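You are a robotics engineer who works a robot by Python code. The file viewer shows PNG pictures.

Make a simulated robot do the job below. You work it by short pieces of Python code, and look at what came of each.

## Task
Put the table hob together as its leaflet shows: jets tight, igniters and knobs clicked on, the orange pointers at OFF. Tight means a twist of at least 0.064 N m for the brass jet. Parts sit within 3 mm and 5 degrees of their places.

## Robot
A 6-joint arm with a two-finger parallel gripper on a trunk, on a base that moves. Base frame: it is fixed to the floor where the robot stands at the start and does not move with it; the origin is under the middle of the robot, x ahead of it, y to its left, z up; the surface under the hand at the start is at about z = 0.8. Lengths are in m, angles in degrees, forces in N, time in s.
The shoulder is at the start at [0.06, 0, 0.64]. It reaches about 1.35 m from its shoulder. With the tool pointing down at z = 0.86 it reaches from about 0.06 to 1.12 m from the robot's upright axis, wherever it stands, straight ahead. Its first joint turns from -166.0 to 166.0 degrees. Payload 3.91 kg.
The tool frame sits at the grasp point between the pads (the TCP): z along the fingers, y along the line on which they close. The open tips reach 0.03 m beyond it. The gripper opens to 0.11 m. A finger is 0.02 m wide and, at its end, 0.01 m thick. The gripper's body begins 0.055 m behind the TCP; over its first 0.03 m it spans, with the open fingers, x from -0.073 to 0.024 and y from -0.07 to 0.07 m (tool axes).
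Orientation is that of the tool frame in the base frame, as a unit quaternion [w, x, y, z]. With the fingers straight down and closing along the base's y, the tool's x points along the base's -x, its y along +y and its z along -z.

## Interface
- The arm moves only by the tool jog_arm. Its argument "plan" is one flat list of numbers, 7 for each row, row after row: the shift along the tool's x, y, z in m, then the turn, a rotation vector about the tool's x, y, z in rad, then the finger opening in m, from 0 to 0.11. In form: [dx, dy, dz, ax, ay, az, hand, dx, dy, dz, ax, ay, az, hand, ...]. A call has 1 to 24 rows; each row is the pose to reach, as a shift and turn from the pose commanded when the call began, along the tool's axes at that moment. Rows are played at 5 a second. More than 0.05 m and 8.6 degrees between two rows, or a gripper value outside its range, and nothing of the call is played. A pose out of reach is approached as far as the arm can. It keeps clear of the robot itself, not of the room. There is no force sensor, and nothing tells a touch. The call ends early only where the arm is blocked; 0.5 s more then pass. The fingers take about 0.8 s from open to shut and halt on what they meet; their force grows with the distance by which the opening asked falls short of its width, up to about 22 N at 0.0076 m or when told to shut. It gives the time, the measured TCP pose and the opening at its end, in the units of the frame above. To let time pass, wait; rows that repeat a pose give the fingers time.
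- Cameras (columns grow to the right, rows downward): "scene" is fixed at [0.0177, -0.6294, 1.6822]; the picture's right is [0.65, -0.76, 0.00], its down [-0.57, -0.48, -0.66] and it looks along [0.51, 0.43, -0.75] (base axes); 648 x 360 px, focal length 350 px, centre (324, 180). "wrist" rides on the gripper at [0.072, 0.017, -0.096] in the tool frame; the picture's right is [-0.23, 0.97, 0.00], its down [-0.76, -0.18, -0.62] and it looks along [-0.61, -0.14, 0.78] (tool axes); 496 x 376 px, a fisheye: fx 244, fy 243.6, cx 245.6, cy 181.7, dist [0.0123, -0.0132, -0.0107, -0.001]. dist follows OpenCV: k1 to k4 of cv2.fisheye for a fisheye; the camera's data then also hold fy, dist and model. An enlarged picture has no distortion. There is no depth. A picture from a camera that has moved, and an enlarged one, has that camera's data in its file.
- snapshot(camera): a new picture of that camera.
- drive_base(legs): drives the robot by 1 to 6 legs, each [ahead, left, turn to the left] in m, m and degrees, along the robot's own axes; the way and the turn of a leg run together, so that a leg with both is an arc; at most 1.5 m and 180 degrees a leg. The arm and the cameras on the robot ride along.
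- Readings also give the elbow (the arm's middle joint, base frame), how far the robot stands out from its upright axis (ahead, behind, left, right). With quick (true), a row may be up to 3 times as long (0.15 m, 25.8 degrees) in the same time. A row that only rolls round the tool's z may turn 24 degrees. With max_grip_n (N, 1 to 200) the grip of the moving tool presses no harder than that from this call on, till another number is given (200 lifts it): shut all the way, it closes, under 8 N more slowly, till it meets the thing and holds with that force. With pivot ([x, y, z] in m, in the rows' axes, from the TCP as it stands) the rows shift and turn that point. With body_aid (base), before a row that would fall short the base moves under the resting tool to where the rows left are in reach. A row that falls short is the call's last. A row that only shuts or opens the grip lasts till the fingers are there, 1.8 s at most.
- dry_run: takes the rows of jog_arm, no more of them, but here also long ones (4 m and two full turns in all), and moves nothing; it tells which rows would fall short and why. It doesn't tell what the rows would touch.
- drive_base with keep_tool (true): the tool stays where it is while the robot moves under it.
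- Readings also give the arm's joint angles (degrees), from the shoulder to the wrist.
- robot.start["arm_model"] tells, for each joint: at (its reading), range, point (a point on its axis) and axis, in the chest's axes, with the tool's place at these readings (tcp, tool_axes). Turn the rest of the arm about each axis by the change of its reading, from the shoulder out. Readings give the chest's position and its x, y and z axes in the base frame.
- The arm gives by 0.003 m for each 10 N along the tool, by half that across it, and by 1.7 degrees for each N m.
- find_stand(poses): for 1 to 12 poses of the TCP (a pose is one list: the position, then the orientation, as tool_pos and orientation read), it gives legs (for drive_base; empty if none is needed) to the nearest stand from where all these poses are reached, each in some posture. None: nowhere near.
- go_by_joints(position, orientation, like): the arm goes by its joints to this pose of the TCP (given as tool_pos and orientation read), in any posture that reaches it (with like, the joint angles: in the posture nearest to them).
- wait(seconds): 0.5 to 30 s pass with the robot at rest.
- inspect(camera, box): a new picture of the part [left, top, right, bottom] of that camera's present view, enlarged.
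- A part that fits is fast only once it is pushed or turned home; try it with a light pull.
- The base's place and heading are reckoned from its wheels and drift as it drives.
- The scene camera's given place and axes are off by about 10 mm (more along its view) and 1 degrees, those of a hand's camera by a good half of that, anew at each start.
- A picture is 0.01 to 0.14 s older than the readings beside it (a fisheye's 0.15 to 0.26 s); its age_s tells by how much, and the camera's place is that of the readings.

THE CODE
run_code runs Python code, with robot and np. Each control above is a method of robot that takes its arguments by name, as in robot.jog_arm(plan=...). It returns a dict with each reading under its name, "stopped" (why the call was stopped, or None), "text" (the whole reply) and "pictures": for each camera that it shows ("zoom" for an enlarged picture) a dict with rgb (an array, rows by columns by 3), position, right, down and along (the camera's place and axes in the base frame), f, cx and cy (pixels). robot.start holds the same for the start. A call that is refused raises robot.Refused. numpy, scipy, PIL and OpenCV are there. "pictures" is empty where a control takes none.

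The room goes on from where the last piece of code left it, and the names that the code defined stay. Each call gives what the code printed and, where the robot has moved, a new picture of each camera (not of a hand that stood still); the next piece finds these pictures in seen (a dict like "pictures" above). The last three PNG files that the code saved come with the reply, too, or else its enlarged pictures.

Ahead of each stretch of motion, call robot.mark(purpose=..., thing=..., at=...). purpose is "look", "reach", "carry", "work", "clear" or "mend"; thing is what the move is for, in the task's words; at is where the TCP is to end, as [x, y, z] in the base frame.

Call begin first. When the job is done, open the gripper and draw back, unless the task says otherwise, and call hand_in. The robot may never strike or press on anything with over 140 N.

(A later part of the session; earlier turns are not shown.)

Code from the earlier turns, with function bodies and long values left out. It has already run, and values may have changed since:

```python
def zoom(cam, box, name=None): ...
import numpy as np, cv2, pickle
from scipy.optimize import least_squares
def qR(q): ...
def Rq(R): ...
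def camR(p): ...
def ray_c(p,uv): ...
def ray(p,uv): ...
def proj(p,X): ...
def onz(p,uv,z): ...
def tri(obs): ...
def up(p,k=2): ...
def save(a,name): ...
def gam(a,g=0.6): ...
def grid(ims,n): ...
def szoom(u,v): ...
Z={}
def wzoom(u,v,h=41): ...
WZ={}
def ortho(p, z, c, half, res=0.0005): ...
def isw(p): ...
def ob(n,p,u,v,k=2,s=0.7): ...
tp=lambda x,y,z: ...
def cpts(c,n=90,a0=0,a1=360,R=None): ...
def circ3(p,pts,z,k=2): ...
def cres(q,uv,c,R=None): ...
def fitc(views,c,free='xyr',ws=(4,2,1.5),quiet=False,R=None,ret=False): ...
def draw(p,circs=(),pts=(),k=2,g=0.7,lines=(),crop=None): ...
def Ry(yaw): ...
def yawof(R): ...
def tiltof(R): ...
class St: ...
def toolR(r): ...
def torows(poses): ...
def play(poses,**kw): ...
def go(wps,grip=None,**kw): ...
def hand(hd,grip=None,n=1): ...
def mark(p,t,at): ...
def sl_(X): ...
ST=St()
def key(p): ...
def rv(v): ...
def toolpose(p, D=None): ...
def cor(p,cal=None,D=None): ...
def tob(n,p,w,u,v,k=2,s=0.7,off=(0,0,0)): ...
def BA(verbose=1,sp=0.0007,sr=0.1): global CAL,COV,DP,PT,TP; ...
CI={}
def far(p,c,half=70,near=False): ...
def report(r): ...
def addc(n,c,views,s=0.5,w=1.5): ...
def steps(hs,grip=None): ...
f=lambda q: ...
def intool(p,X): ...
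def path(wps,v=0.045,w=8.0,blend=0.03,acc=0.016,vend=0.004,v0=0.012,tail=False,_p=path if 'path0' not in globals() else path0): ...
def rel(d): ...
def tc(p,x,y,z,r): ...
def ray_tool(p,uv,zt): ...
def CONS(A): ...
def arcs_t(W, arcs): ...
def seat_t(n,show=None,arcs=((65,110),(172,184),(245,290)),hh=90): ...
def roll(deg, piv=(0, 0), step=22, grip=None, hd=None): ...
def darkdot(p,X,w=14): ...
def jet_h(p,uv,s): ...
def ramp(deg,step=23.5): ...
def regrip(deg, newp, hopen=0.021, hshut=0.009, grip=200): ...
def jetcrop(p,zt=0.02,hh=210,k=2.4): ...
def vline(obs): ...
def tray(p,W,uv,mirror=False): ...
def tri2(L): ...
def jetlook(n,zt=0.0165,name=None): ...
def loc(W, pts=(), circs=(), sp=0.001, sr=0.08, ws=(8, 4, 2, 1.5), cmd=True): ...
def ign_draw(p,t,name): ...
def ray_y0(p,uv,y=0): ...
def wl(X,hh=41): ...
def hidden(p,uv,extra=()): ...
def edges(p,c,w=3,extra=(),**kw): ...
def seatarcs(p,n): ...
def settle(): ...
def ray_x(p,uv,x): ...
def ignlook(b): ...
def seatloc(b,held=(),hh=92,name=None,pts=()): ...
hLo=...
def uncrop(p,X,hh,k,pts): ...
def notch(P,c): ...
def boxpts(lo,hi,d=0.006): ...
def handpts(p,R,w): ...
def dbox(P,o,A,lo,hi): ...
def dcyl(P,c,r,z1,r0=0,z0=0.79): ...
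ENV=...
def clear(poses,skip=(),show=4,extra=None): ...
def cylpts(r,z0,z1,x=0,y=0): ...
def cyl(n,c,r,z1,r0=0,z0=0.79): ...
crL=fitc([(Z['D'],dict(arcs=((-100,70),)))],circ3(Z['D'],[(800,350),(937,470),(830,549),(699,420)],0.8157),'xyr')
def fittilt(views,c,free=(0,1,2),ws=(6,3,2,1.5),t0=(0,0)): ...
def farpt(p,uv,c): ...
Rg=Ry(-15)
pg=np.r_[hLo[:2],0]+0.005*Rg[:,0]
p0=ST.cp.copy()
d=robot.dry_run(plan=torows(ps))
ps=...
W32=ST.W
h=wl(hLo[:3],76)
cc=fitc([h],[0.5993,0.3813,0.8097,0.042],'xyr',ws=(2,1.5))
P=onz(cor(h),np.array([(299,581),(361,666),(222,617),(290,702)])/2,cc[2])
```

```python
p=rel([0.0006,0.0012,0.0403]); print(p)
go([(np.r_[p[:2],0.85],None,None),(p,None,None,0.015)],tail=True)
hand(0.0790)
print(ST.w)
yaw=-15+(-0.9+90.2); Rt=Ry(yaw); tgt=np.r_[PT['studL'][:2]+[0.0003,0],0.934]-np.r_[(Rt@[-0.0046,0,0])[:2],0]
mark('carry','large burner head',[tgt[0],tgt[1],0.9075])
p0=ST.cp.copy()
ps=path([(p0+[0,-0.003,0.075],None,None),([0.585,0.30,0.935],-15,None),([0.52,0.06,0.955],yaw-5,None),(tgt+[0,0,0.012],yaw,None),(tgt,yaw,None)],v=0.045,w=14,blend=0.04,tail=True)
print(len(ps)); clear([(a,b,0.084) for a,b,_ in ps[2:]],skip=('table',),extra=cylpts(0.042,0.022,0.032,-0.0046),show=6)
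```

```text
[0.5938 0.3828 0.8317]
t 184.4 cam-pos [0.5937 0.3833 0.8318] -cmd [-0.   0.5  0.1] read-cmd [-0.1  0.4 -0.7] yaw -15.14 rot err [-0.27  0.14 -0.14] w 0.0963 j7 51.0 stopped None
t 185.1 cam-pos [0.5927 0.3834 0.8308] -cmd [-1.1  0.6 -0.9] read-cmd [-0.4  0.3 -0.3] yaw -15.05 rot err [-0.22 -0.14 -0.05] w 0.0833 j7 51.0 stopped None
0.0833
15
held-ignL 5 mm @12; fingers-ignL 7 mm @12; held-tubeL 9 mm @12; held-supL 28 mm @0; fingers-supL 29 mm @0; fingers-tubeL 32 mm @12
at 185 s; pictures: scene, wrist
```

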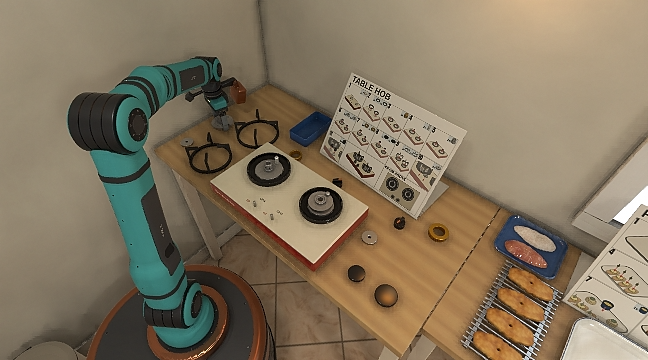

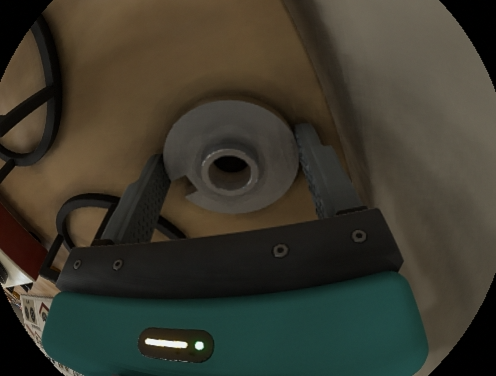

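```python
play(ps,quick=True); settle()
W33=ST.W; s=wl(CI['seatL'][:3],116); h=wl(tc(W33,-0.0046,0,0.022,0)[:3],80)
o=cor(s)['position']; a0=np.degrees(np.arctan2(o[1]-CI['seatL'][1],o[0]-CI['seatL'][0])); print(a0)
loc(W33,[],[(s,CI['seatL'],dict(arcs=((a0-70,a0+70),),sign=-1)),(s,CI['trL'],dict(arcs=((a0-100,a0+100),),sign=1))],ws=(8,4,2,1.5),sp=0.002)
c,Rh=fittilt([h],tc(h,-0.0046,0,0.022,0.042),ws=(10,5,3,2,1.5)); print(intool(W33,c))
save(draw(s,[CI['seatL'],CI['trL']],[np.r_[PT['pinL'][:2],0.8975]]),'a.png'); save(draw(h,[(c,Rh),np.r_[PT['studL'][:2],0.893,0.0116]],[np.r_[PT['pinL'][:2],0.8975]]),'b.png')
t=wl(np.r_[PT['studL'][:2],0.896],24); save(draw(t,[np.r_[PT['studL'][:2],0.893,0.0116],np.r_[PT['studL'][:2],0.893,0.0088]]),'c.png')
```

```text
t 189.1 cam-pos [0.5029 0.0052 0.9351] -cmd [0.7 0.1 1.1] read-cmd [-0.1  0.   0.1] yaw 74.18 rot err [-0.06 -0.03 -0.12] w 0.0833 j7 -73.2 stopped None
t 189.6 cam-pos [0.5029 0.0053 0.935 ] -cmd [0.7 0.1 1. ] read-cmd [-0.1  0.1  0.1] yaw 74.18 rot err [-0.04 -0.04 -0.12] w 0.0833 j7 -73.2 stopped None
-124.98477310232845
loc: actual-cmd mm [ 0.85 -0.63 -0.12] corr rot [0.03 0.03 0.04] cost 4.1 n [46, 60]
[0.5048 0.01   0.9115 0.042 ] normal tilt [0.21 0.21] n 94 med 0.13 inl 0.95
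[-0.0057 -0.0001  0.0224]
at 190 s; pictures: scene, wrist, a.png, b.png, c.png
```

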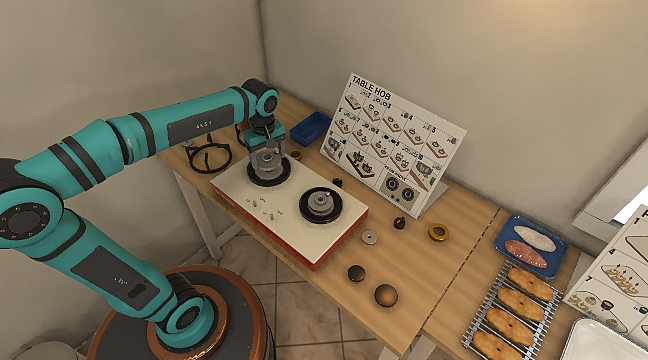

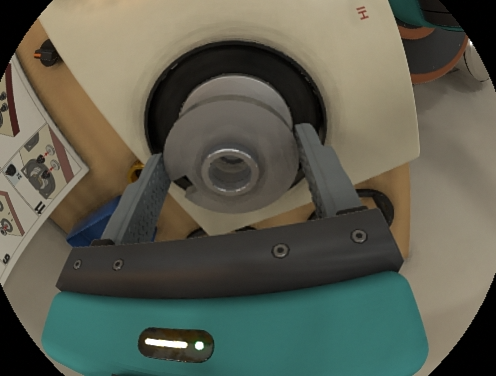

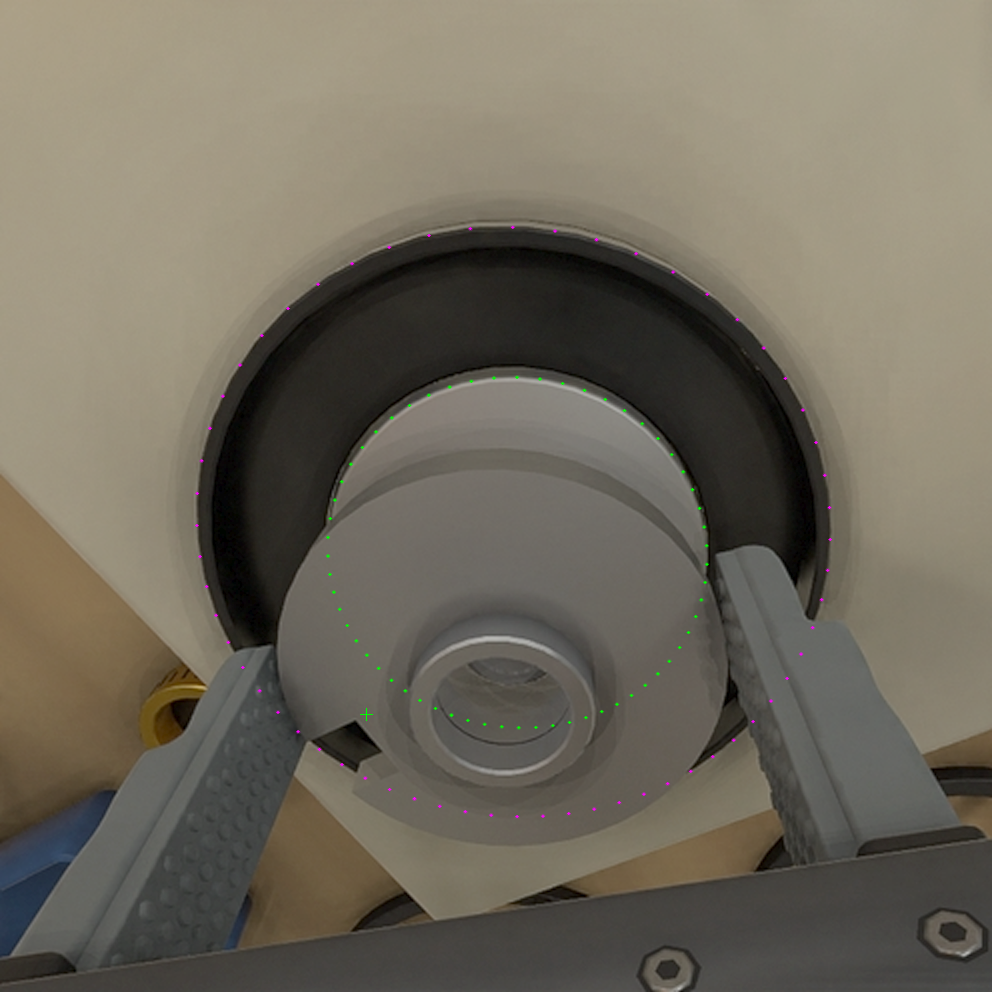

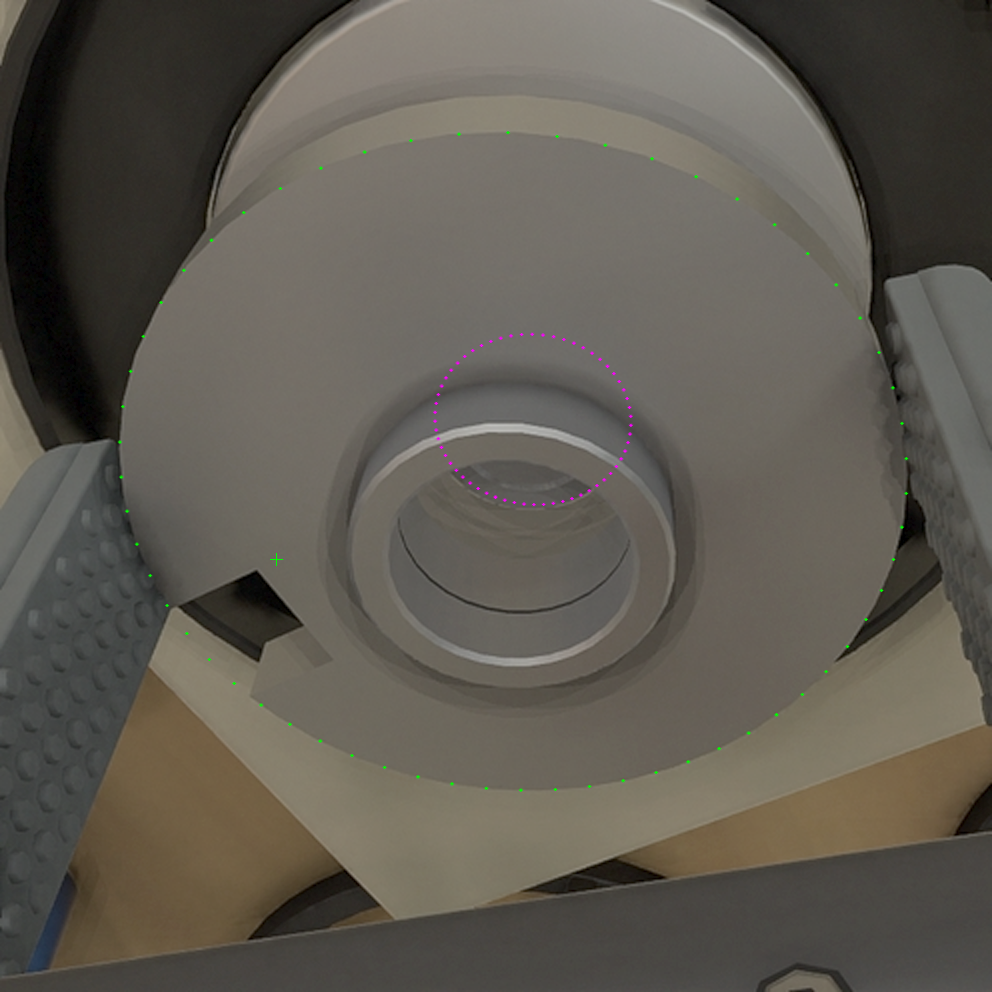

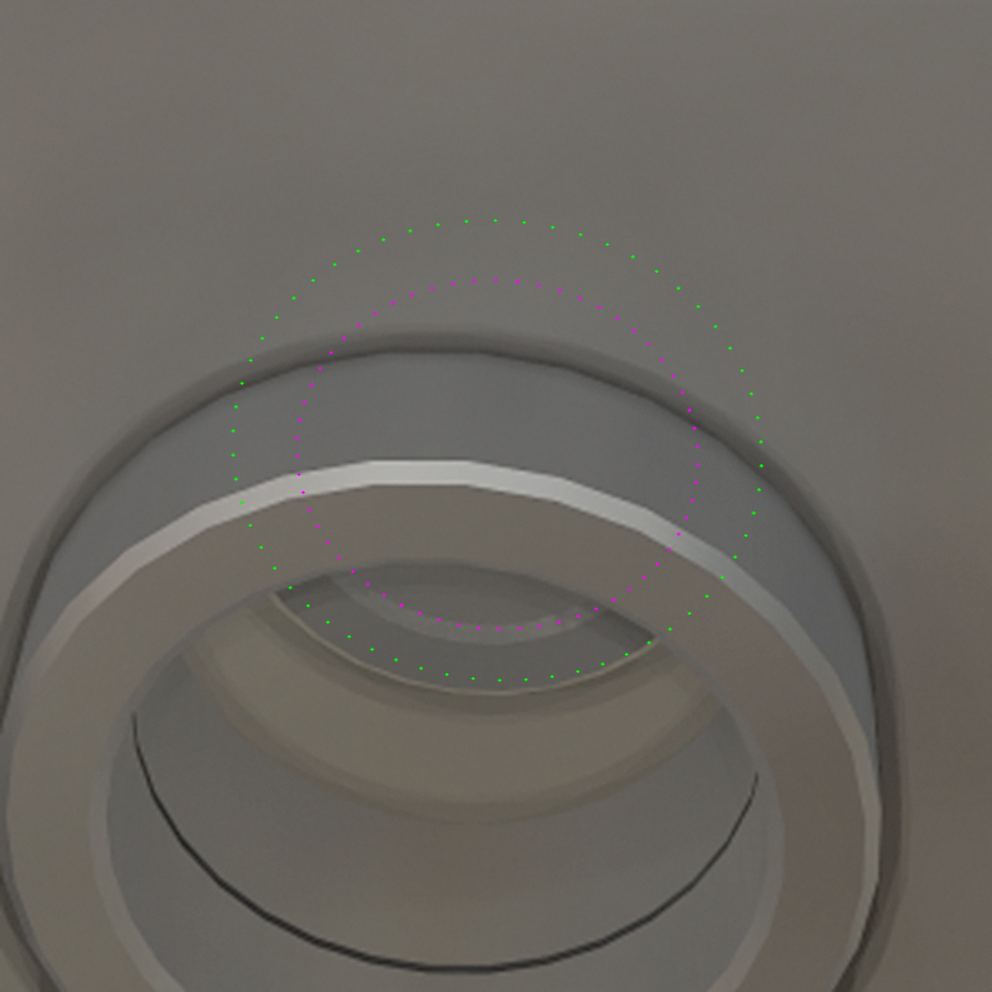

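```python
def fitfix(p,pts,z,r,c0):
    X=onz(cor(p),np.array(pts,float)/2,z)[:,:2]
    so=least_squares(lambda x:np.linalg.norm(X-x,axis=1)-r,np.array(c0[:2],float)); return np.r_[so.x,z,r],np.round(so.fun*1000,2)
print(fitfix(t,[(277,594),(320,636),(380,671),(440,687),(500,690),(560,683),(610,665),(655,637)],0.893,0.0116,PT['studL']))
print(fitfix(t,[(330,578),(370,612),(430,636),(490,644),(550,637),(600,612)],0.893,0.0088,PT['studL']))
print('seam',fitfix(t,[(134,720),(160,810),(240,905),(350,955),(470,970),(580,950),(680,895),(745,815),(757,775)],c[2],0.0127,c))
P=onz(cor(h),np.array([(257,570),(333,660),(170,607),(252,698)])/2,c[2]); notch(P,c)
z=sl_(np.r_[PT['studL'][:2],0.89])
save(draw(z,[(c,Rh),(np.r_[c[:3]-0.01*Rh[:,2],c[3]],Rh),CI['seatL']],k=4,crop=(c[:3],500)),'c.png')
```

```text
(array([0.5041, 0.0097, 0.893 , 0.0116]), array([-0.14, -0.02,  0.11,  0.07, -0.  ,  0.04, -0.02, -0.11]))
(array([0.5042, 0.0099, 0.893 , 0.0088]), array([-0.04,  0.04, -0.03,  0.  ,  0.08, -0.07]))
seam (array([0.505 , 0.0101, 0.9115, 0.0127]), array([-0.07,  0.01,  0.18, -0.02, -0.08, -0.09, -0.  ,  0.1 ,  0.  ]))
az -0.9824692219764348 -0.8982741659952131 r 0.029022753158951323 0.04104203379584956 width 0.014863065225082241 0.01564780789903454
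at 190 s; pictures: c.png
```

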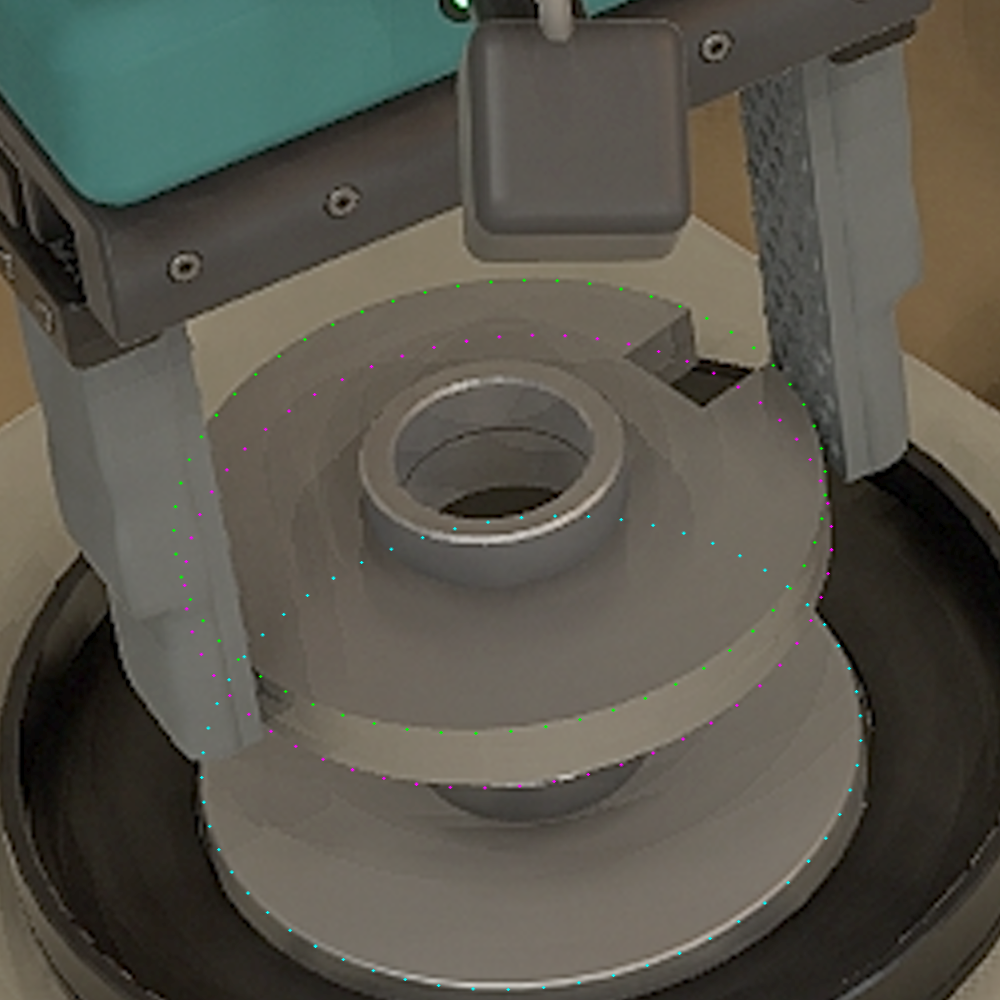

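```python
p=ST.cp+[-0.0010,-0.0002,-0.0072]
go([(ST.cp+[-0.0010,-0.0002,-0.002],None,None,0.004),(p,None,None,0.004)],blend=0.001,v0=0.004,vend=0.002,tail=True); settle()
W34=ST.W; s=wl(CI['seatL'][:3],120); h=wl(tc(W34,-0.0057,0,0.0224,0)[:3],80)
loc(W34,[],[(s,CI['seatL'],dict(arcs=((a0-60,a0+60),),sign=-1)),(s,CI['trL'],dict(arcs=((a0-100,a0+100),),sign=1))],ws=(8,4,2,1.5),sp=0.002)
c,Rh=fittilt([h],tc(h,-0.0057,0,0.0224,0.042),ws=(6,3,2,1.5)); print(intool(W34,c))
t=wl(np.r_[PT['studL'][:2],0.898],24); save(draw(t,[np.r_[0.5041,0.0098,0.893,0.0116],np.r_[0.5041,0.0098,0.893,0.0088],np.r_[c[:3],0.0127],np.r_[c[:2],c[2]-0.01,0.0127]]),'c.png')
save(draw(h,[(c,Rh)],[np.r_[PT['pinL'][:2],0.8975]]),'b.png')
```

```text
t 190.7 cam-pos [0.5025 0.005  0.9267] -cmd [ 1.2  0.  -0.1] read-cmd [ 0.7  0.9 -0.8] yaw 74.01 rot err [-0.03 -0.05 -0.29] w 0.0833 j7 -73.3 stopped None
t 191.2 cam-pos [0.5024 0.005  0.9267] -cmd [ 1.2  0.  -0.1] read-cmd [ 0.7  0.9 -0.8] yaw 74.01 rot err [-0.04 -0.04 -0.29] w 0.0833 j7 -73.3 stopped None
loc: actual-cmd mm [ 0.97 -1.02 -0.8 ] corr rot [0.02 0.03 0.12] cost 3.7 n [40, 59]
[0.5039 0.0094 0.9036 0.042 ] normal tilt [0.2 0.2] n 96 med 0.13 inl 0.94
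[-0.0057 -0.0001  0.0224]
at 191 s; pictures: scene, wrist, c.png, b.png
```

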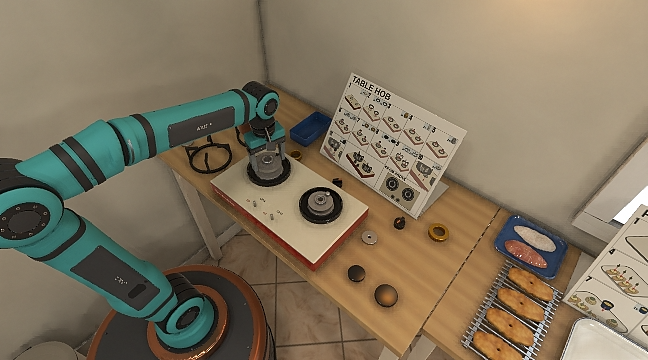

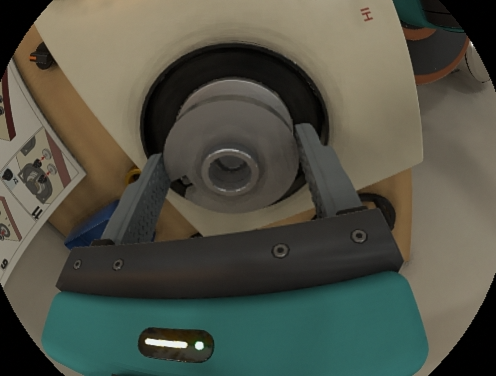

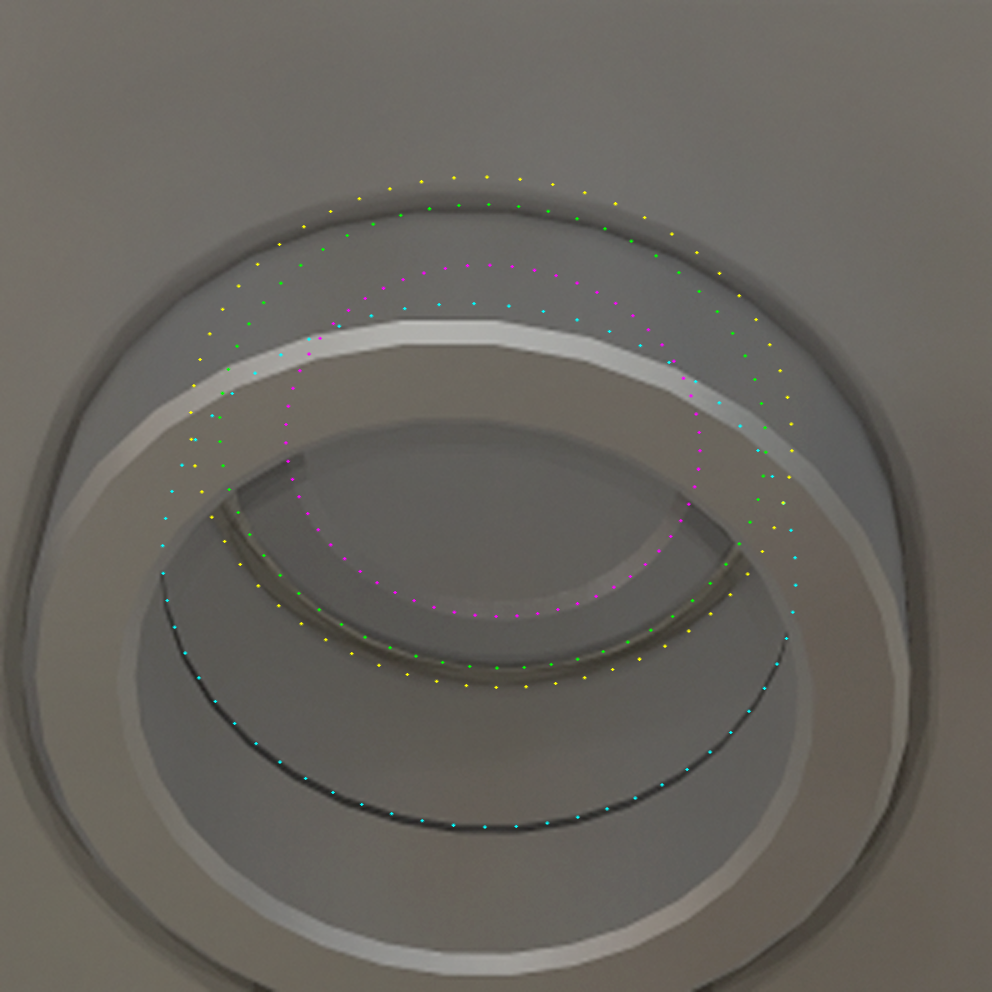

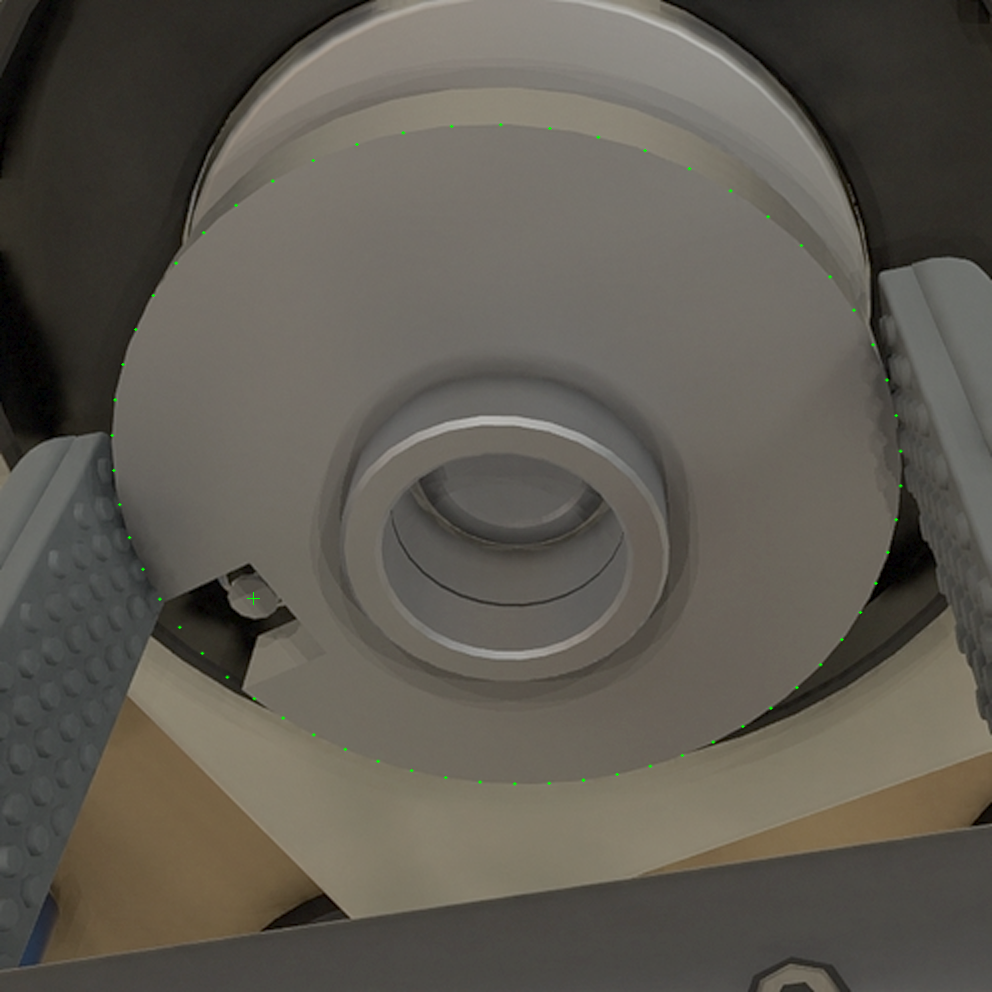

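```python
b=ST.cp+[0.0002,0.0006,0]
play([(b+[0,0,dz]+dx,ST.cR,ST.h) for dz,dx in [(-0.0003,0),(-0.003,0),(-0.0065,0),(-0.010,0),(-0.0135,0),(-0.0165,np.array([-0.0004,-0.0002,0])),(-0.0177,np.array([-0.0007,-0.0003,0])),(-0.0179,np.array([-0.0007,-0.0003,0]))]])
W35=ST.W; s=wl(CI['seatL'][:3],126); h=wl(tc(W35,-0.0057,0,0.0224,0)[:3],80)
loc(W35,[],[(s,CI['seatL'],dict(arcs=((a0-50,a0+50),),sign=-1)),(s,CI['trL'],dict(arcs=((a0-100,a0+100),),sign=1))],ws=(8,4,2,1.5),sp=0.002)
c,Rh=fittilt([h],tc(h,-0.0057,0,0.0224,0.042),ws=(12,6,3,2,1.5)); print(intool(W35,c))
save(draw(h,[(c,Rh)],[np.r_[PT['pinL'][:2],0.8975],PT['jetL']]),'b.png')
```

```text
t 192.9 cam-pos [0.5012 0.0053 0.9084] -cmd [ 0.4  0.1 -0.5] read-cmd [-0.9  2.   0.2] yaw 74.04 rot err [-0.    0.09 -0.26] w 0.0833 j7 -73.0 stopped None
loc: actual-cmd mm [ 0.09 -0.15  0.58] corr rot [ 0.01 -0.05  0.11] cost 6.5 n [33, 58]
[0.5025 0.0105 0.8871 0.042 ] normal tilt [0.21 0.18] n 96 med 0.12 inl 0.99
[-0.0057 -0.0001  0.0223]
at 193 s; pictures: scene, wrist, b.png
```

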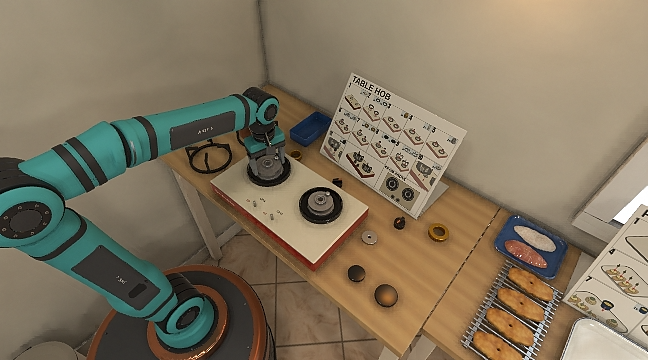

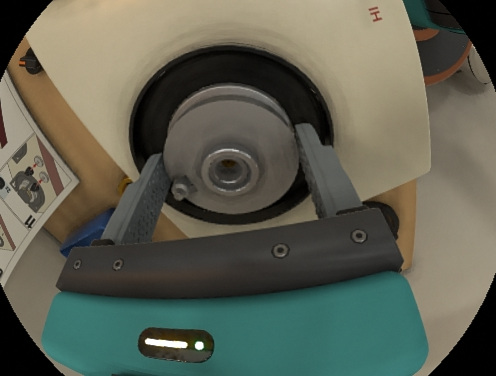

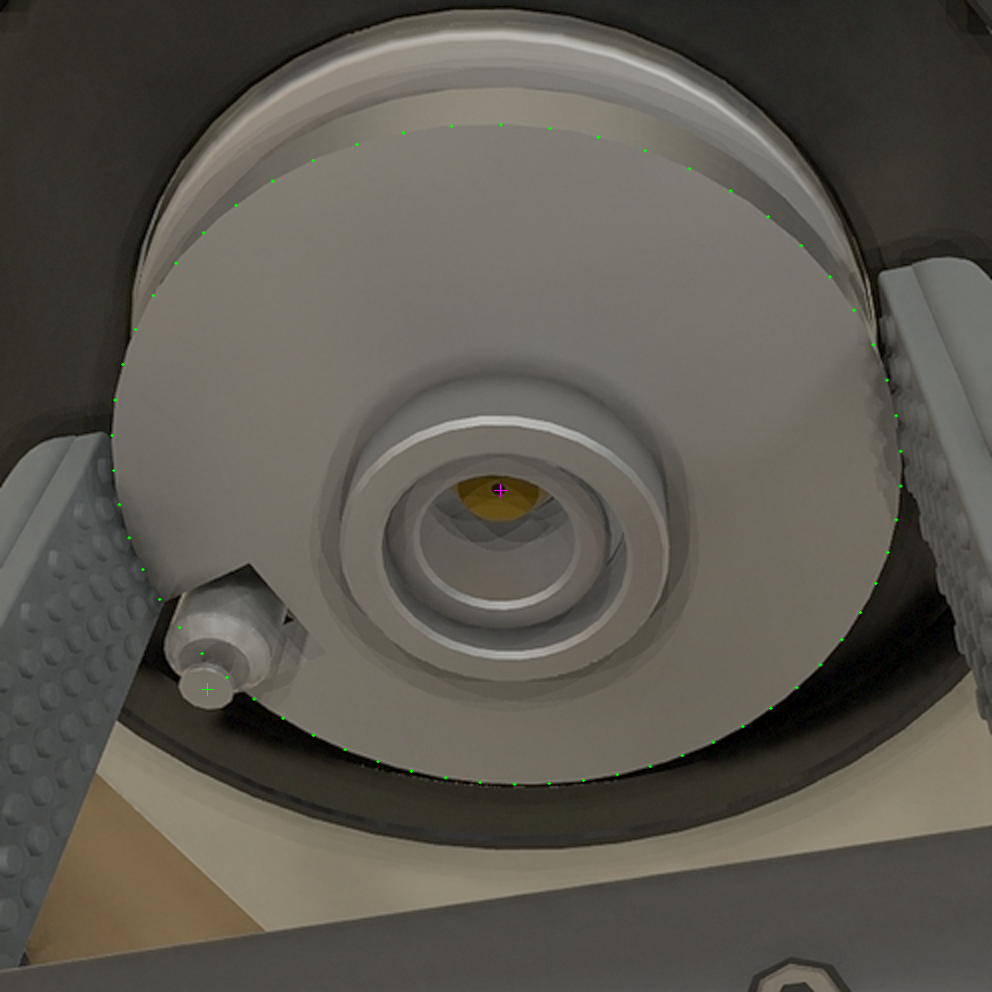

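```python
p=ST.cp+[0.0006,-0.0007,-0.0008]
play([(p,ST.cR,ST.h)]*1)
mark('clear','large burner head',p+[0,0,0.04])
hand(0.095)
CI['headL']=np.array([0.5032,0.0097,0.8856,0.042]); cyl('headL',CI['headL'][:2],0.042,0.8856); cyl('hubL',CI['headL'][:2],0.0166,0.8952)
cs=CI['crS']; mark('reach','small brass crown',[cs[0],cs[1],0.8325])
ps=path([(p+[0,0,0.042],None,0.095),([0.58,0.02,0.955],55,0.060),([cs[0],cs[1],0.925],40,0.060),([cs[0],cs[1],0.868],40,0.060)],v=0.04,w=8,blend=0.03,tail=True)
print(len(ps)); clear(ps[2:]+[(np.r_[cs[:2],0.8325],Ry(40),0.06)],skip=('table','crownS'),show=6)
```

```text
t 193.4 cam-pos [0.5017 0.0048 0.9085] -cmd [0.3 0.3 0.4] read-cmd [ 0.1  1.4 -1.8] yaw 73.99 rot err [-0.    0.12 -0.31] w 0.0833 j7 -73.2 stopped None
t 194.2 cam-pos [0.5013 0.0049 0.9069] -cmd [-0.1  0.3 -1.2] read-cmd [ 0.3  1.4 -1.8] yaw 74.49 rot err [-0.03  0.07  0.19] w 0.0953 j7 -73.7 stopped None
10
fingers-hob 13 mm @8; fingers-hubL 28 mm @0; fingers-ignL 28 mm @1; body-hob 28 mm @8; fingers-tubeL 30 mm @0; camera-ignL 31 mm @8
at 194 s; pictures: scene, wrist
```

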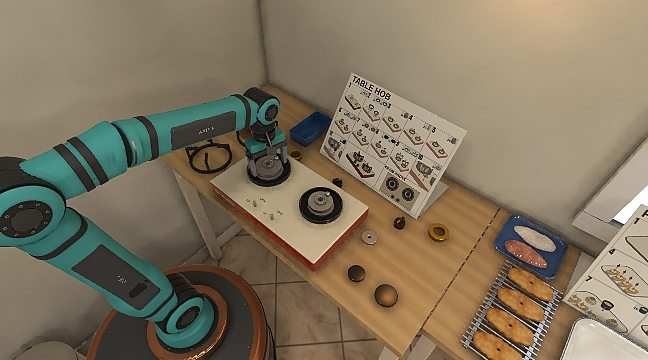

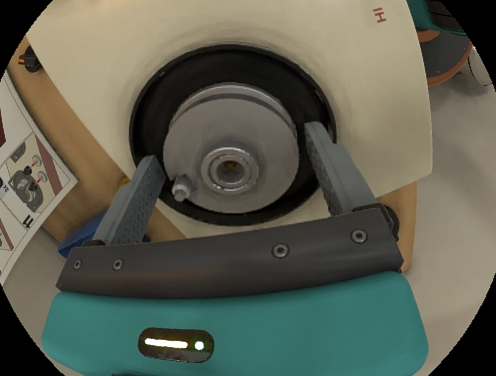

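```python
W36=ST.W; s=wl(CI['seatL'][:3],126); h=wl(CI['headL'][:3],80)
loc(W36,[],[(s,CI['seatL'],dict(arcs=((a0-50,a0+50),),sign=-1)),(s,CI['trL'],dict(arcs=((a0-100,a0+100),),sign=1))],ws=(8,4,2,1.5),sp=0.002)
c,Rh=fittilt([h],CI['headL'],ws=(8,4,2,1.5))
ps=path([(p+[0,0,0.042],None,0.095),([0.58,0.02,0.955],55,0.060),([cs[0],cs[1],0.925],40,0.060),([cs[0],cs[1],0.855],40,0.060),([cs[0],cs[1],0.8325],40,0.060,0.014)],v=0.04,w=8,blend=0.03,tail=True)
play(ps)
W37=ST.W; k=wl(cs[:3],50); cc=fitc([k],cs,'xy',ws=(12,6,3,1.5)); print(intool(W37,cc))
save(draw(k,[cc]),'a.png'); save(draw(sl_(CI['headL'][:3]),[c,CI['seatL']],k=4,crop=(CI['headL'][:3],500)),'b.png')
```

```text
loc: actual-cmd mm [ 0.95  0.67 -0.85] corr rot [ 0.02 -0.04 -0.12] cost 5.4 n [32, 56]
[0.5036 0.0099 0.8848 0.042 ] normal tilt [-0.09 -0.03] n 115 med 0.12 inl 0.97
t 196.8 cam-pos [0.6465 0.0304 0.8336] -cmd [-0.1 -0.9  1.1] read-cmd [0.3 0.1 0.9] yaw 40.21 rot err [-0.09  0.16  0.21] w 0.0602 j7 -37.1 stopped None
[0.6468 0.0321 0.8155 0.0223] n 103 med px 0.17 inl 0.87
[-0.0014  0.001   0.0181]
at 197 s; pictures: scene, wrist, a.png, b.png
```

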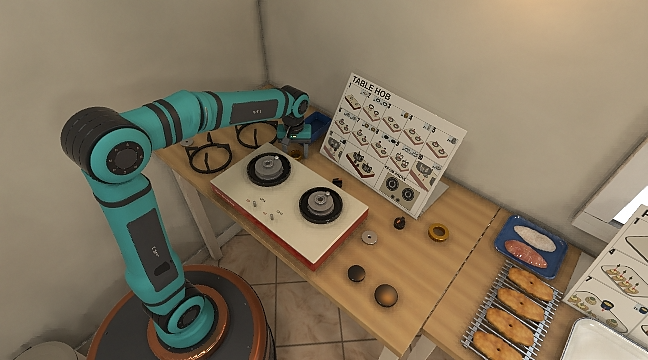

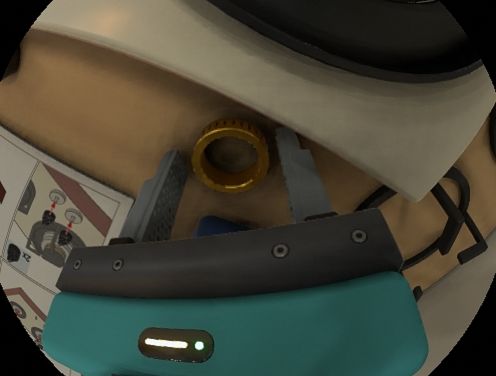

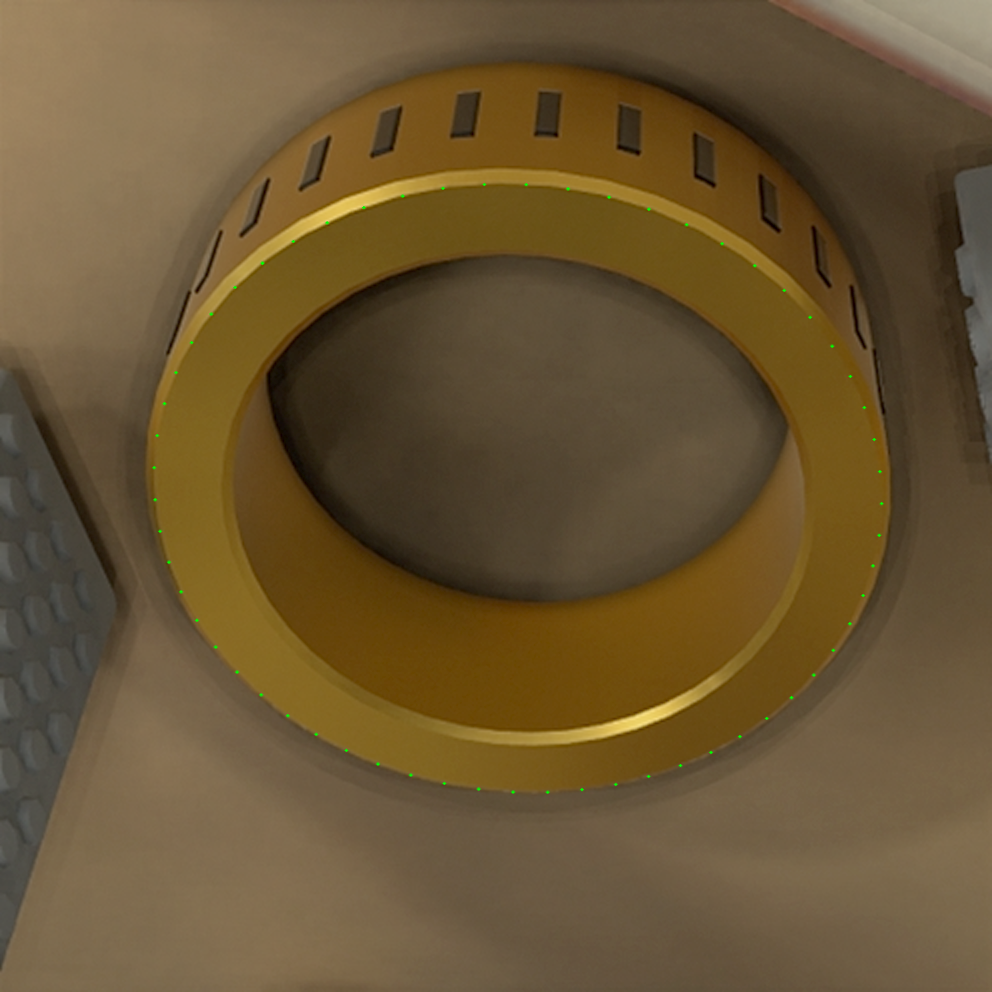

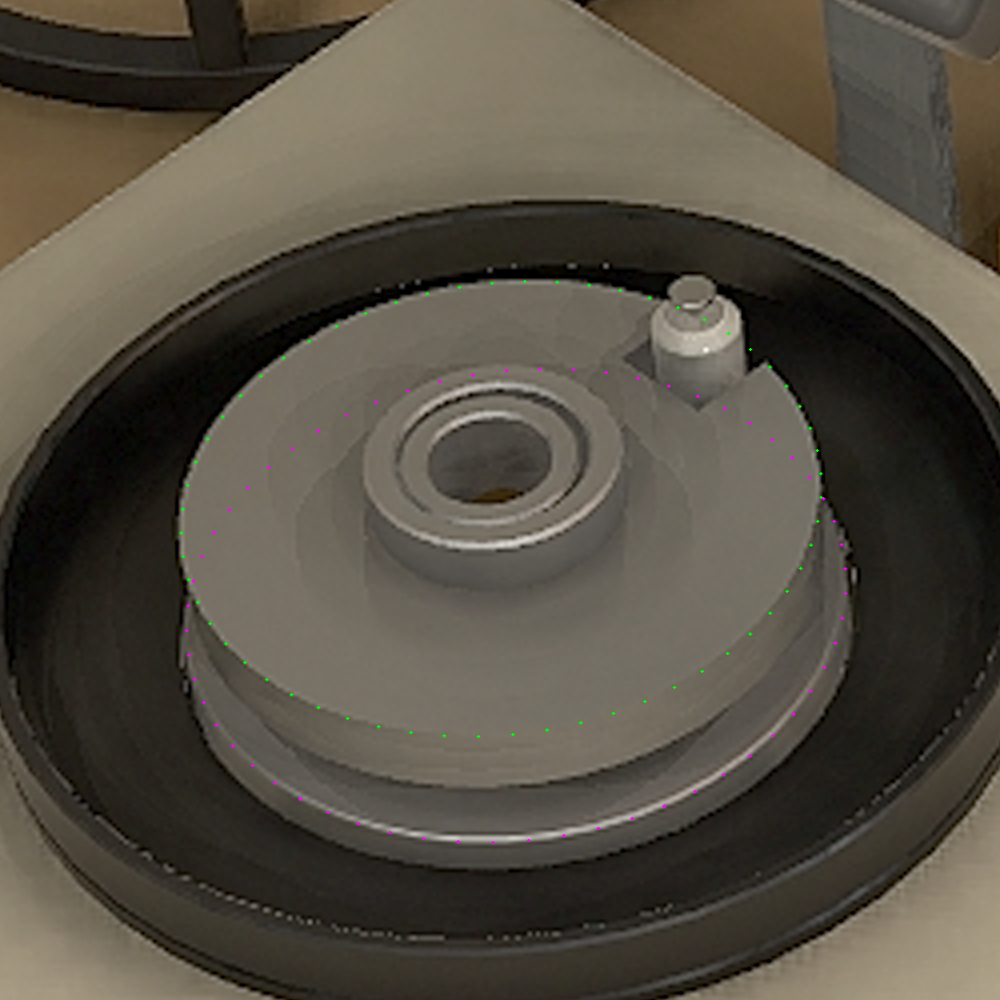

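```python
CI['headL']=np.array([0.5035,0.0098,0.8852,0.042]); CI['headR'][2]=0.8853
hand(0.0410); print(ST.w)
ENV.pop('crownS')
Rt=Ry(40); tgt=np.r_[CI['headR'][:2]-(Rt@[-0.001,0,0])[:2]+[-0.0004,0],0.9335]
mark('carry','small brass crown',[tgt[0],tgt[1],0.9185])
p0=ST.cp.copy()
ps=path([(p0+[0,0,0.095],None,None),([0.57,-0.10,0.962],None,None),(tgt+[0,0,0.02],None,None),(tgt,None,None,0.012)],v=0.045,blend=0.04,tail=True)
print(len(ps)); clear([(a,b,0.046) for a,b,_ in ps[:-3]],skip=('table',),extra=cylpts(0.023,0.017,0.033),show=4)
play(ps); settle()
W38=ST.W; s=wl(CI['headR'][:3],100); k=wl(tc(W38,-0.001,0,0.02,0)[:3],52)
save(draw(s,[CI['headR'],CI['trR']],[np.r_[PT['pinR'][:2],0.8975]]),'a.png'); save(draw(k,[tc(k,-0.001,0,0.017,0.0223),np.r_[CI['headR'][:2],0.8948,0.016]]),'b.png')
```

```text
t 197.8 cam-pos [0.6459 0.0304 0.8336] -cmd [-0.7 -0.9  1.1] read-cmd [-0.6 -1.4  0.1] yaw 40.22 rot err [-0.09  0.27  0.22] w 0.0455 j7 -37.1 stopped None
0.0455
13
fingers-hob 18 mm @0; held-ignR 22 mm @9; held-hubR 25 mm @9; fingers-ignR 26 mm @9
t 200.6 cam-pos [ 0.4996 -0.211   0.9335] -cmd [-0.1 -0.3 -0. ] read-cmd [-0.8  0.2 -0.9] yaw 40.20 rot err [0.07 0.3  0.2 ] w 0.0455 j7 -65.7 stopped None
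t 201.1 cam-pos [ 0.4996 -0.2109  0.9336] -cmd [-0.  -0.1  0.1] read-cmd [-0.8  0.3 -0.7] yaw 40.20 rot err [0.08 0.28 0.2 ] w 0.0455 j7 -65.7 stopped None
at 201 s; pictures: scene, wrist, a.png, b.png
```

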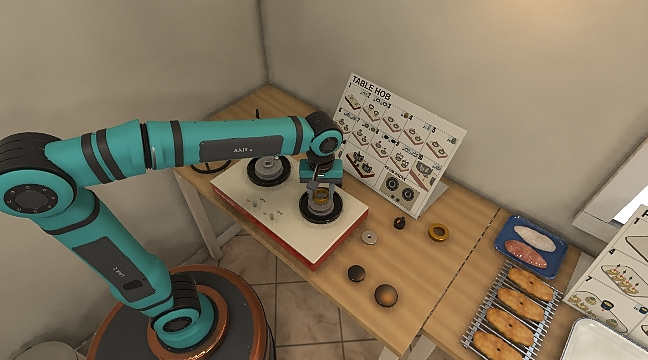

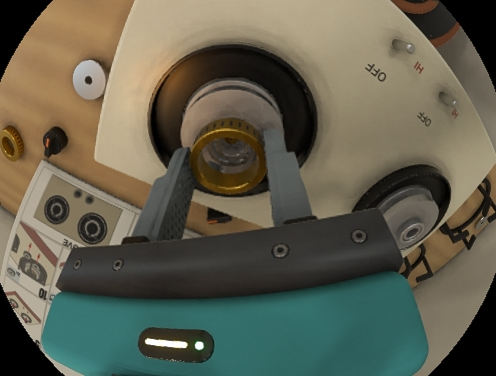

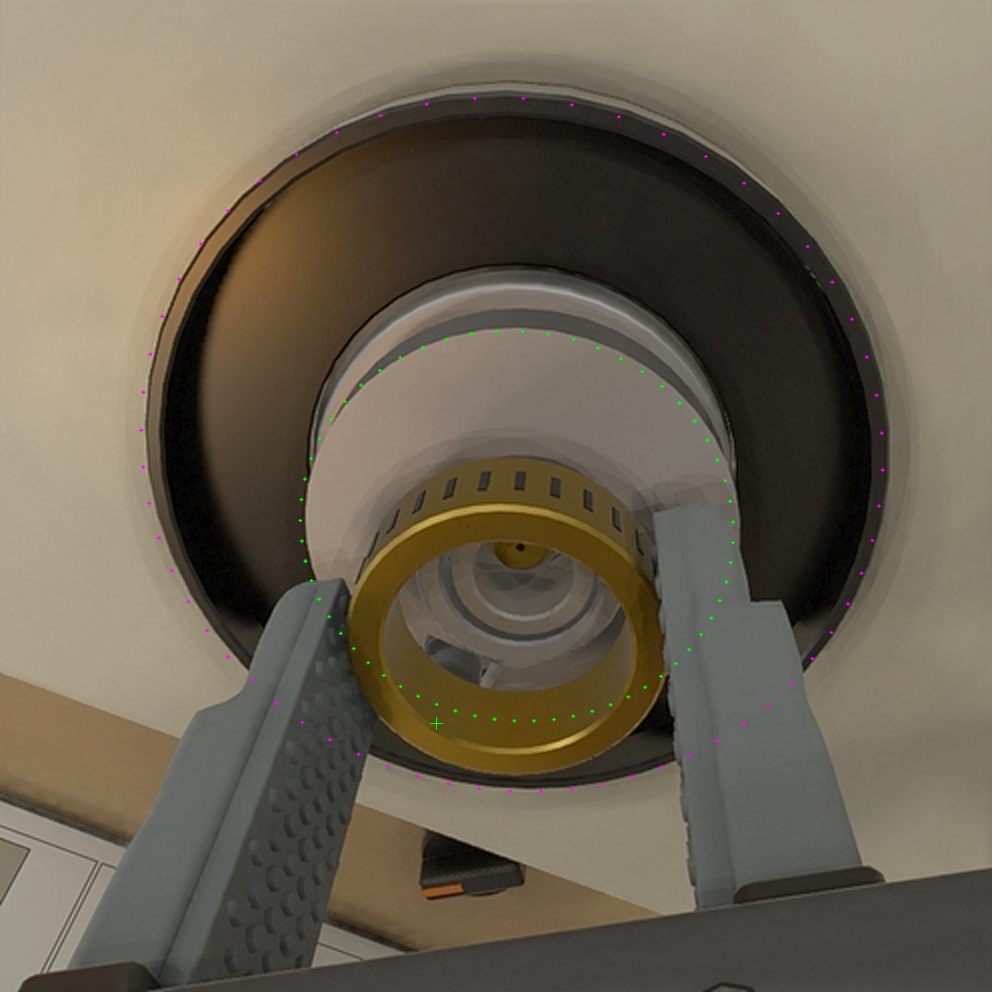

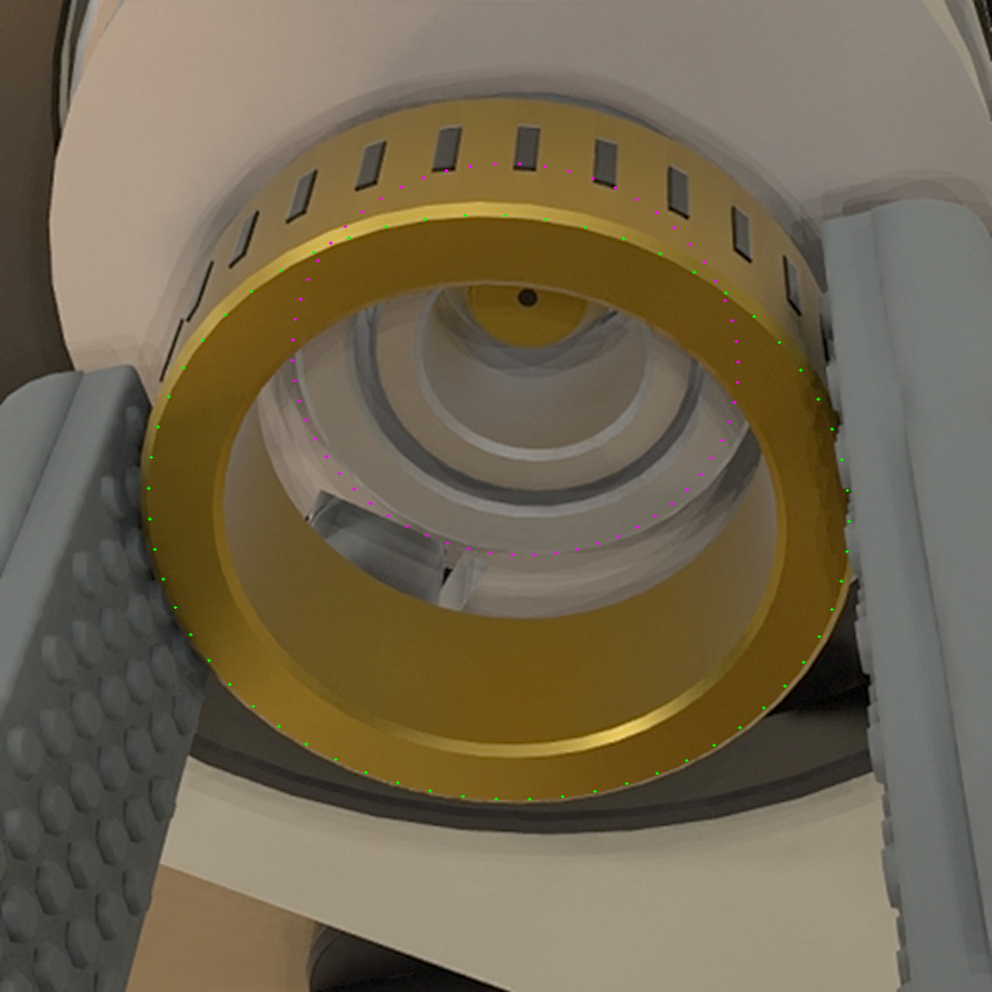

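```python
def caz(s,c):
    o=cor(s)['position']; return np.degrees(np.arctan2(o[1]-c[1],o[0]-c[0]))
a0=caz(s,CI['headR'])
loc(W38,[(k,np.array([527,297])/2,PT['jetR'],0.0002)],[(s,CI['seatR'],dict(arcs=((a0-50,a0+50),),sign=-1)),(s,CI['trR'],dict(arcs=((a0-100,a0+100),),sign=1))],ws=(8,4,2,1.5),sp=0.002)
hd=fitc([(s,dict(arcs=((a0-100,a0+65),),sign=-1))],CI['headR'],'xy',ws=(4,2,1.5))
hd2=fitc([(s,dict(arcs=((a0-100,a0+65),),sign=-1))],CI['headR'],'xyz',ws=(4,2,1.5))
c,Rc=fittilt([k],tc(k,-0.001,0,0.017,0.0223),ws=(4,2,1.5)); print(intool(W38,c))
ci=fitc([k],np.r_[c[:3],0.018],'xyr',ws=(4,2,1.5))
print(fitfix(k,[(372,320),(385,395),(440,460),(540,492),(630,468),(685,405)],0.893,0.0116,hd), fitfix(k,[(355,330),(372,410),(440,482),(540,517),(640,490),(705,410)],0.8945,0.0134,hd))
print(fitfix(k,[(296,370),(320,455),(400,525),(540,558),(660,520),(740,425)],0.8943,0.0163,hd))
save(draw(k,[(c,Rc),ci,np.r_[hd[:2],0.8945,0.0134],np.r_[hd[:2],0.8943,0.0163]]),'b.png')
WZ['38cr']=wl(np.array(crL[:3]),30); WZ['38kA']=wl(np.array([0.63,-0.4065,0.815]),30); WZ['38d']=wl(PT['discR'],30); WZ['38sp']=wl(np.array([0.385,-0.10,0.87]),60)
save(grid([draw(WZ['38cr'],[crL],k=1),draw(WZ['38kA'],k=1),draw(WZ['38d'],[CI['dRo']],k=1),draw(WZ['38sp'],[],[PT['spL'],PT['spR']],k=1)],2),'a.png')
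```

```text
loc: actual-cmd mm [ 0.54 -0.81 -0.58] corr rot [-0.01 -0.13 -0.12] cost 15.3 n [20, 44]
[ 0.5005 -0.2101  0.8853  0.0359] n 49 med px 0.08 inl 0.98
[ 0.5006 -0.2101  0.8849  0.0359] n 49 med px 0.08 inl 1.00
[ 0.5001 -0.2111  0.9176  0.0223] normal tilt [0.62 0.21] n 85 med 0.19 inl 0.92
[-0.0003  0.0004  0.0153]
[ 0.5001 -0.211   0.9176  0.0179] n 88 med px 0.31 inl 0.77
(array([ 0.5003, -0.2099,  0.893 ,  0.0116]), array([ 0.26, -0.09, -0.1 ,  0.06,  0.12,  0.03])) (array([ 0.4993, -0.2099,  0.8945,  0.0134]), array([-0.25, -0.29, -0.19,  0.42,  0.05, -0.69]))
(array([ 0.5013, -0.2105,  0.8943,  0.0163]), array([-0.18,  0.3 ,  0.  , -0.09, -0.11,  0.17]))
at 201 s; pictures: b.png, a.png
```

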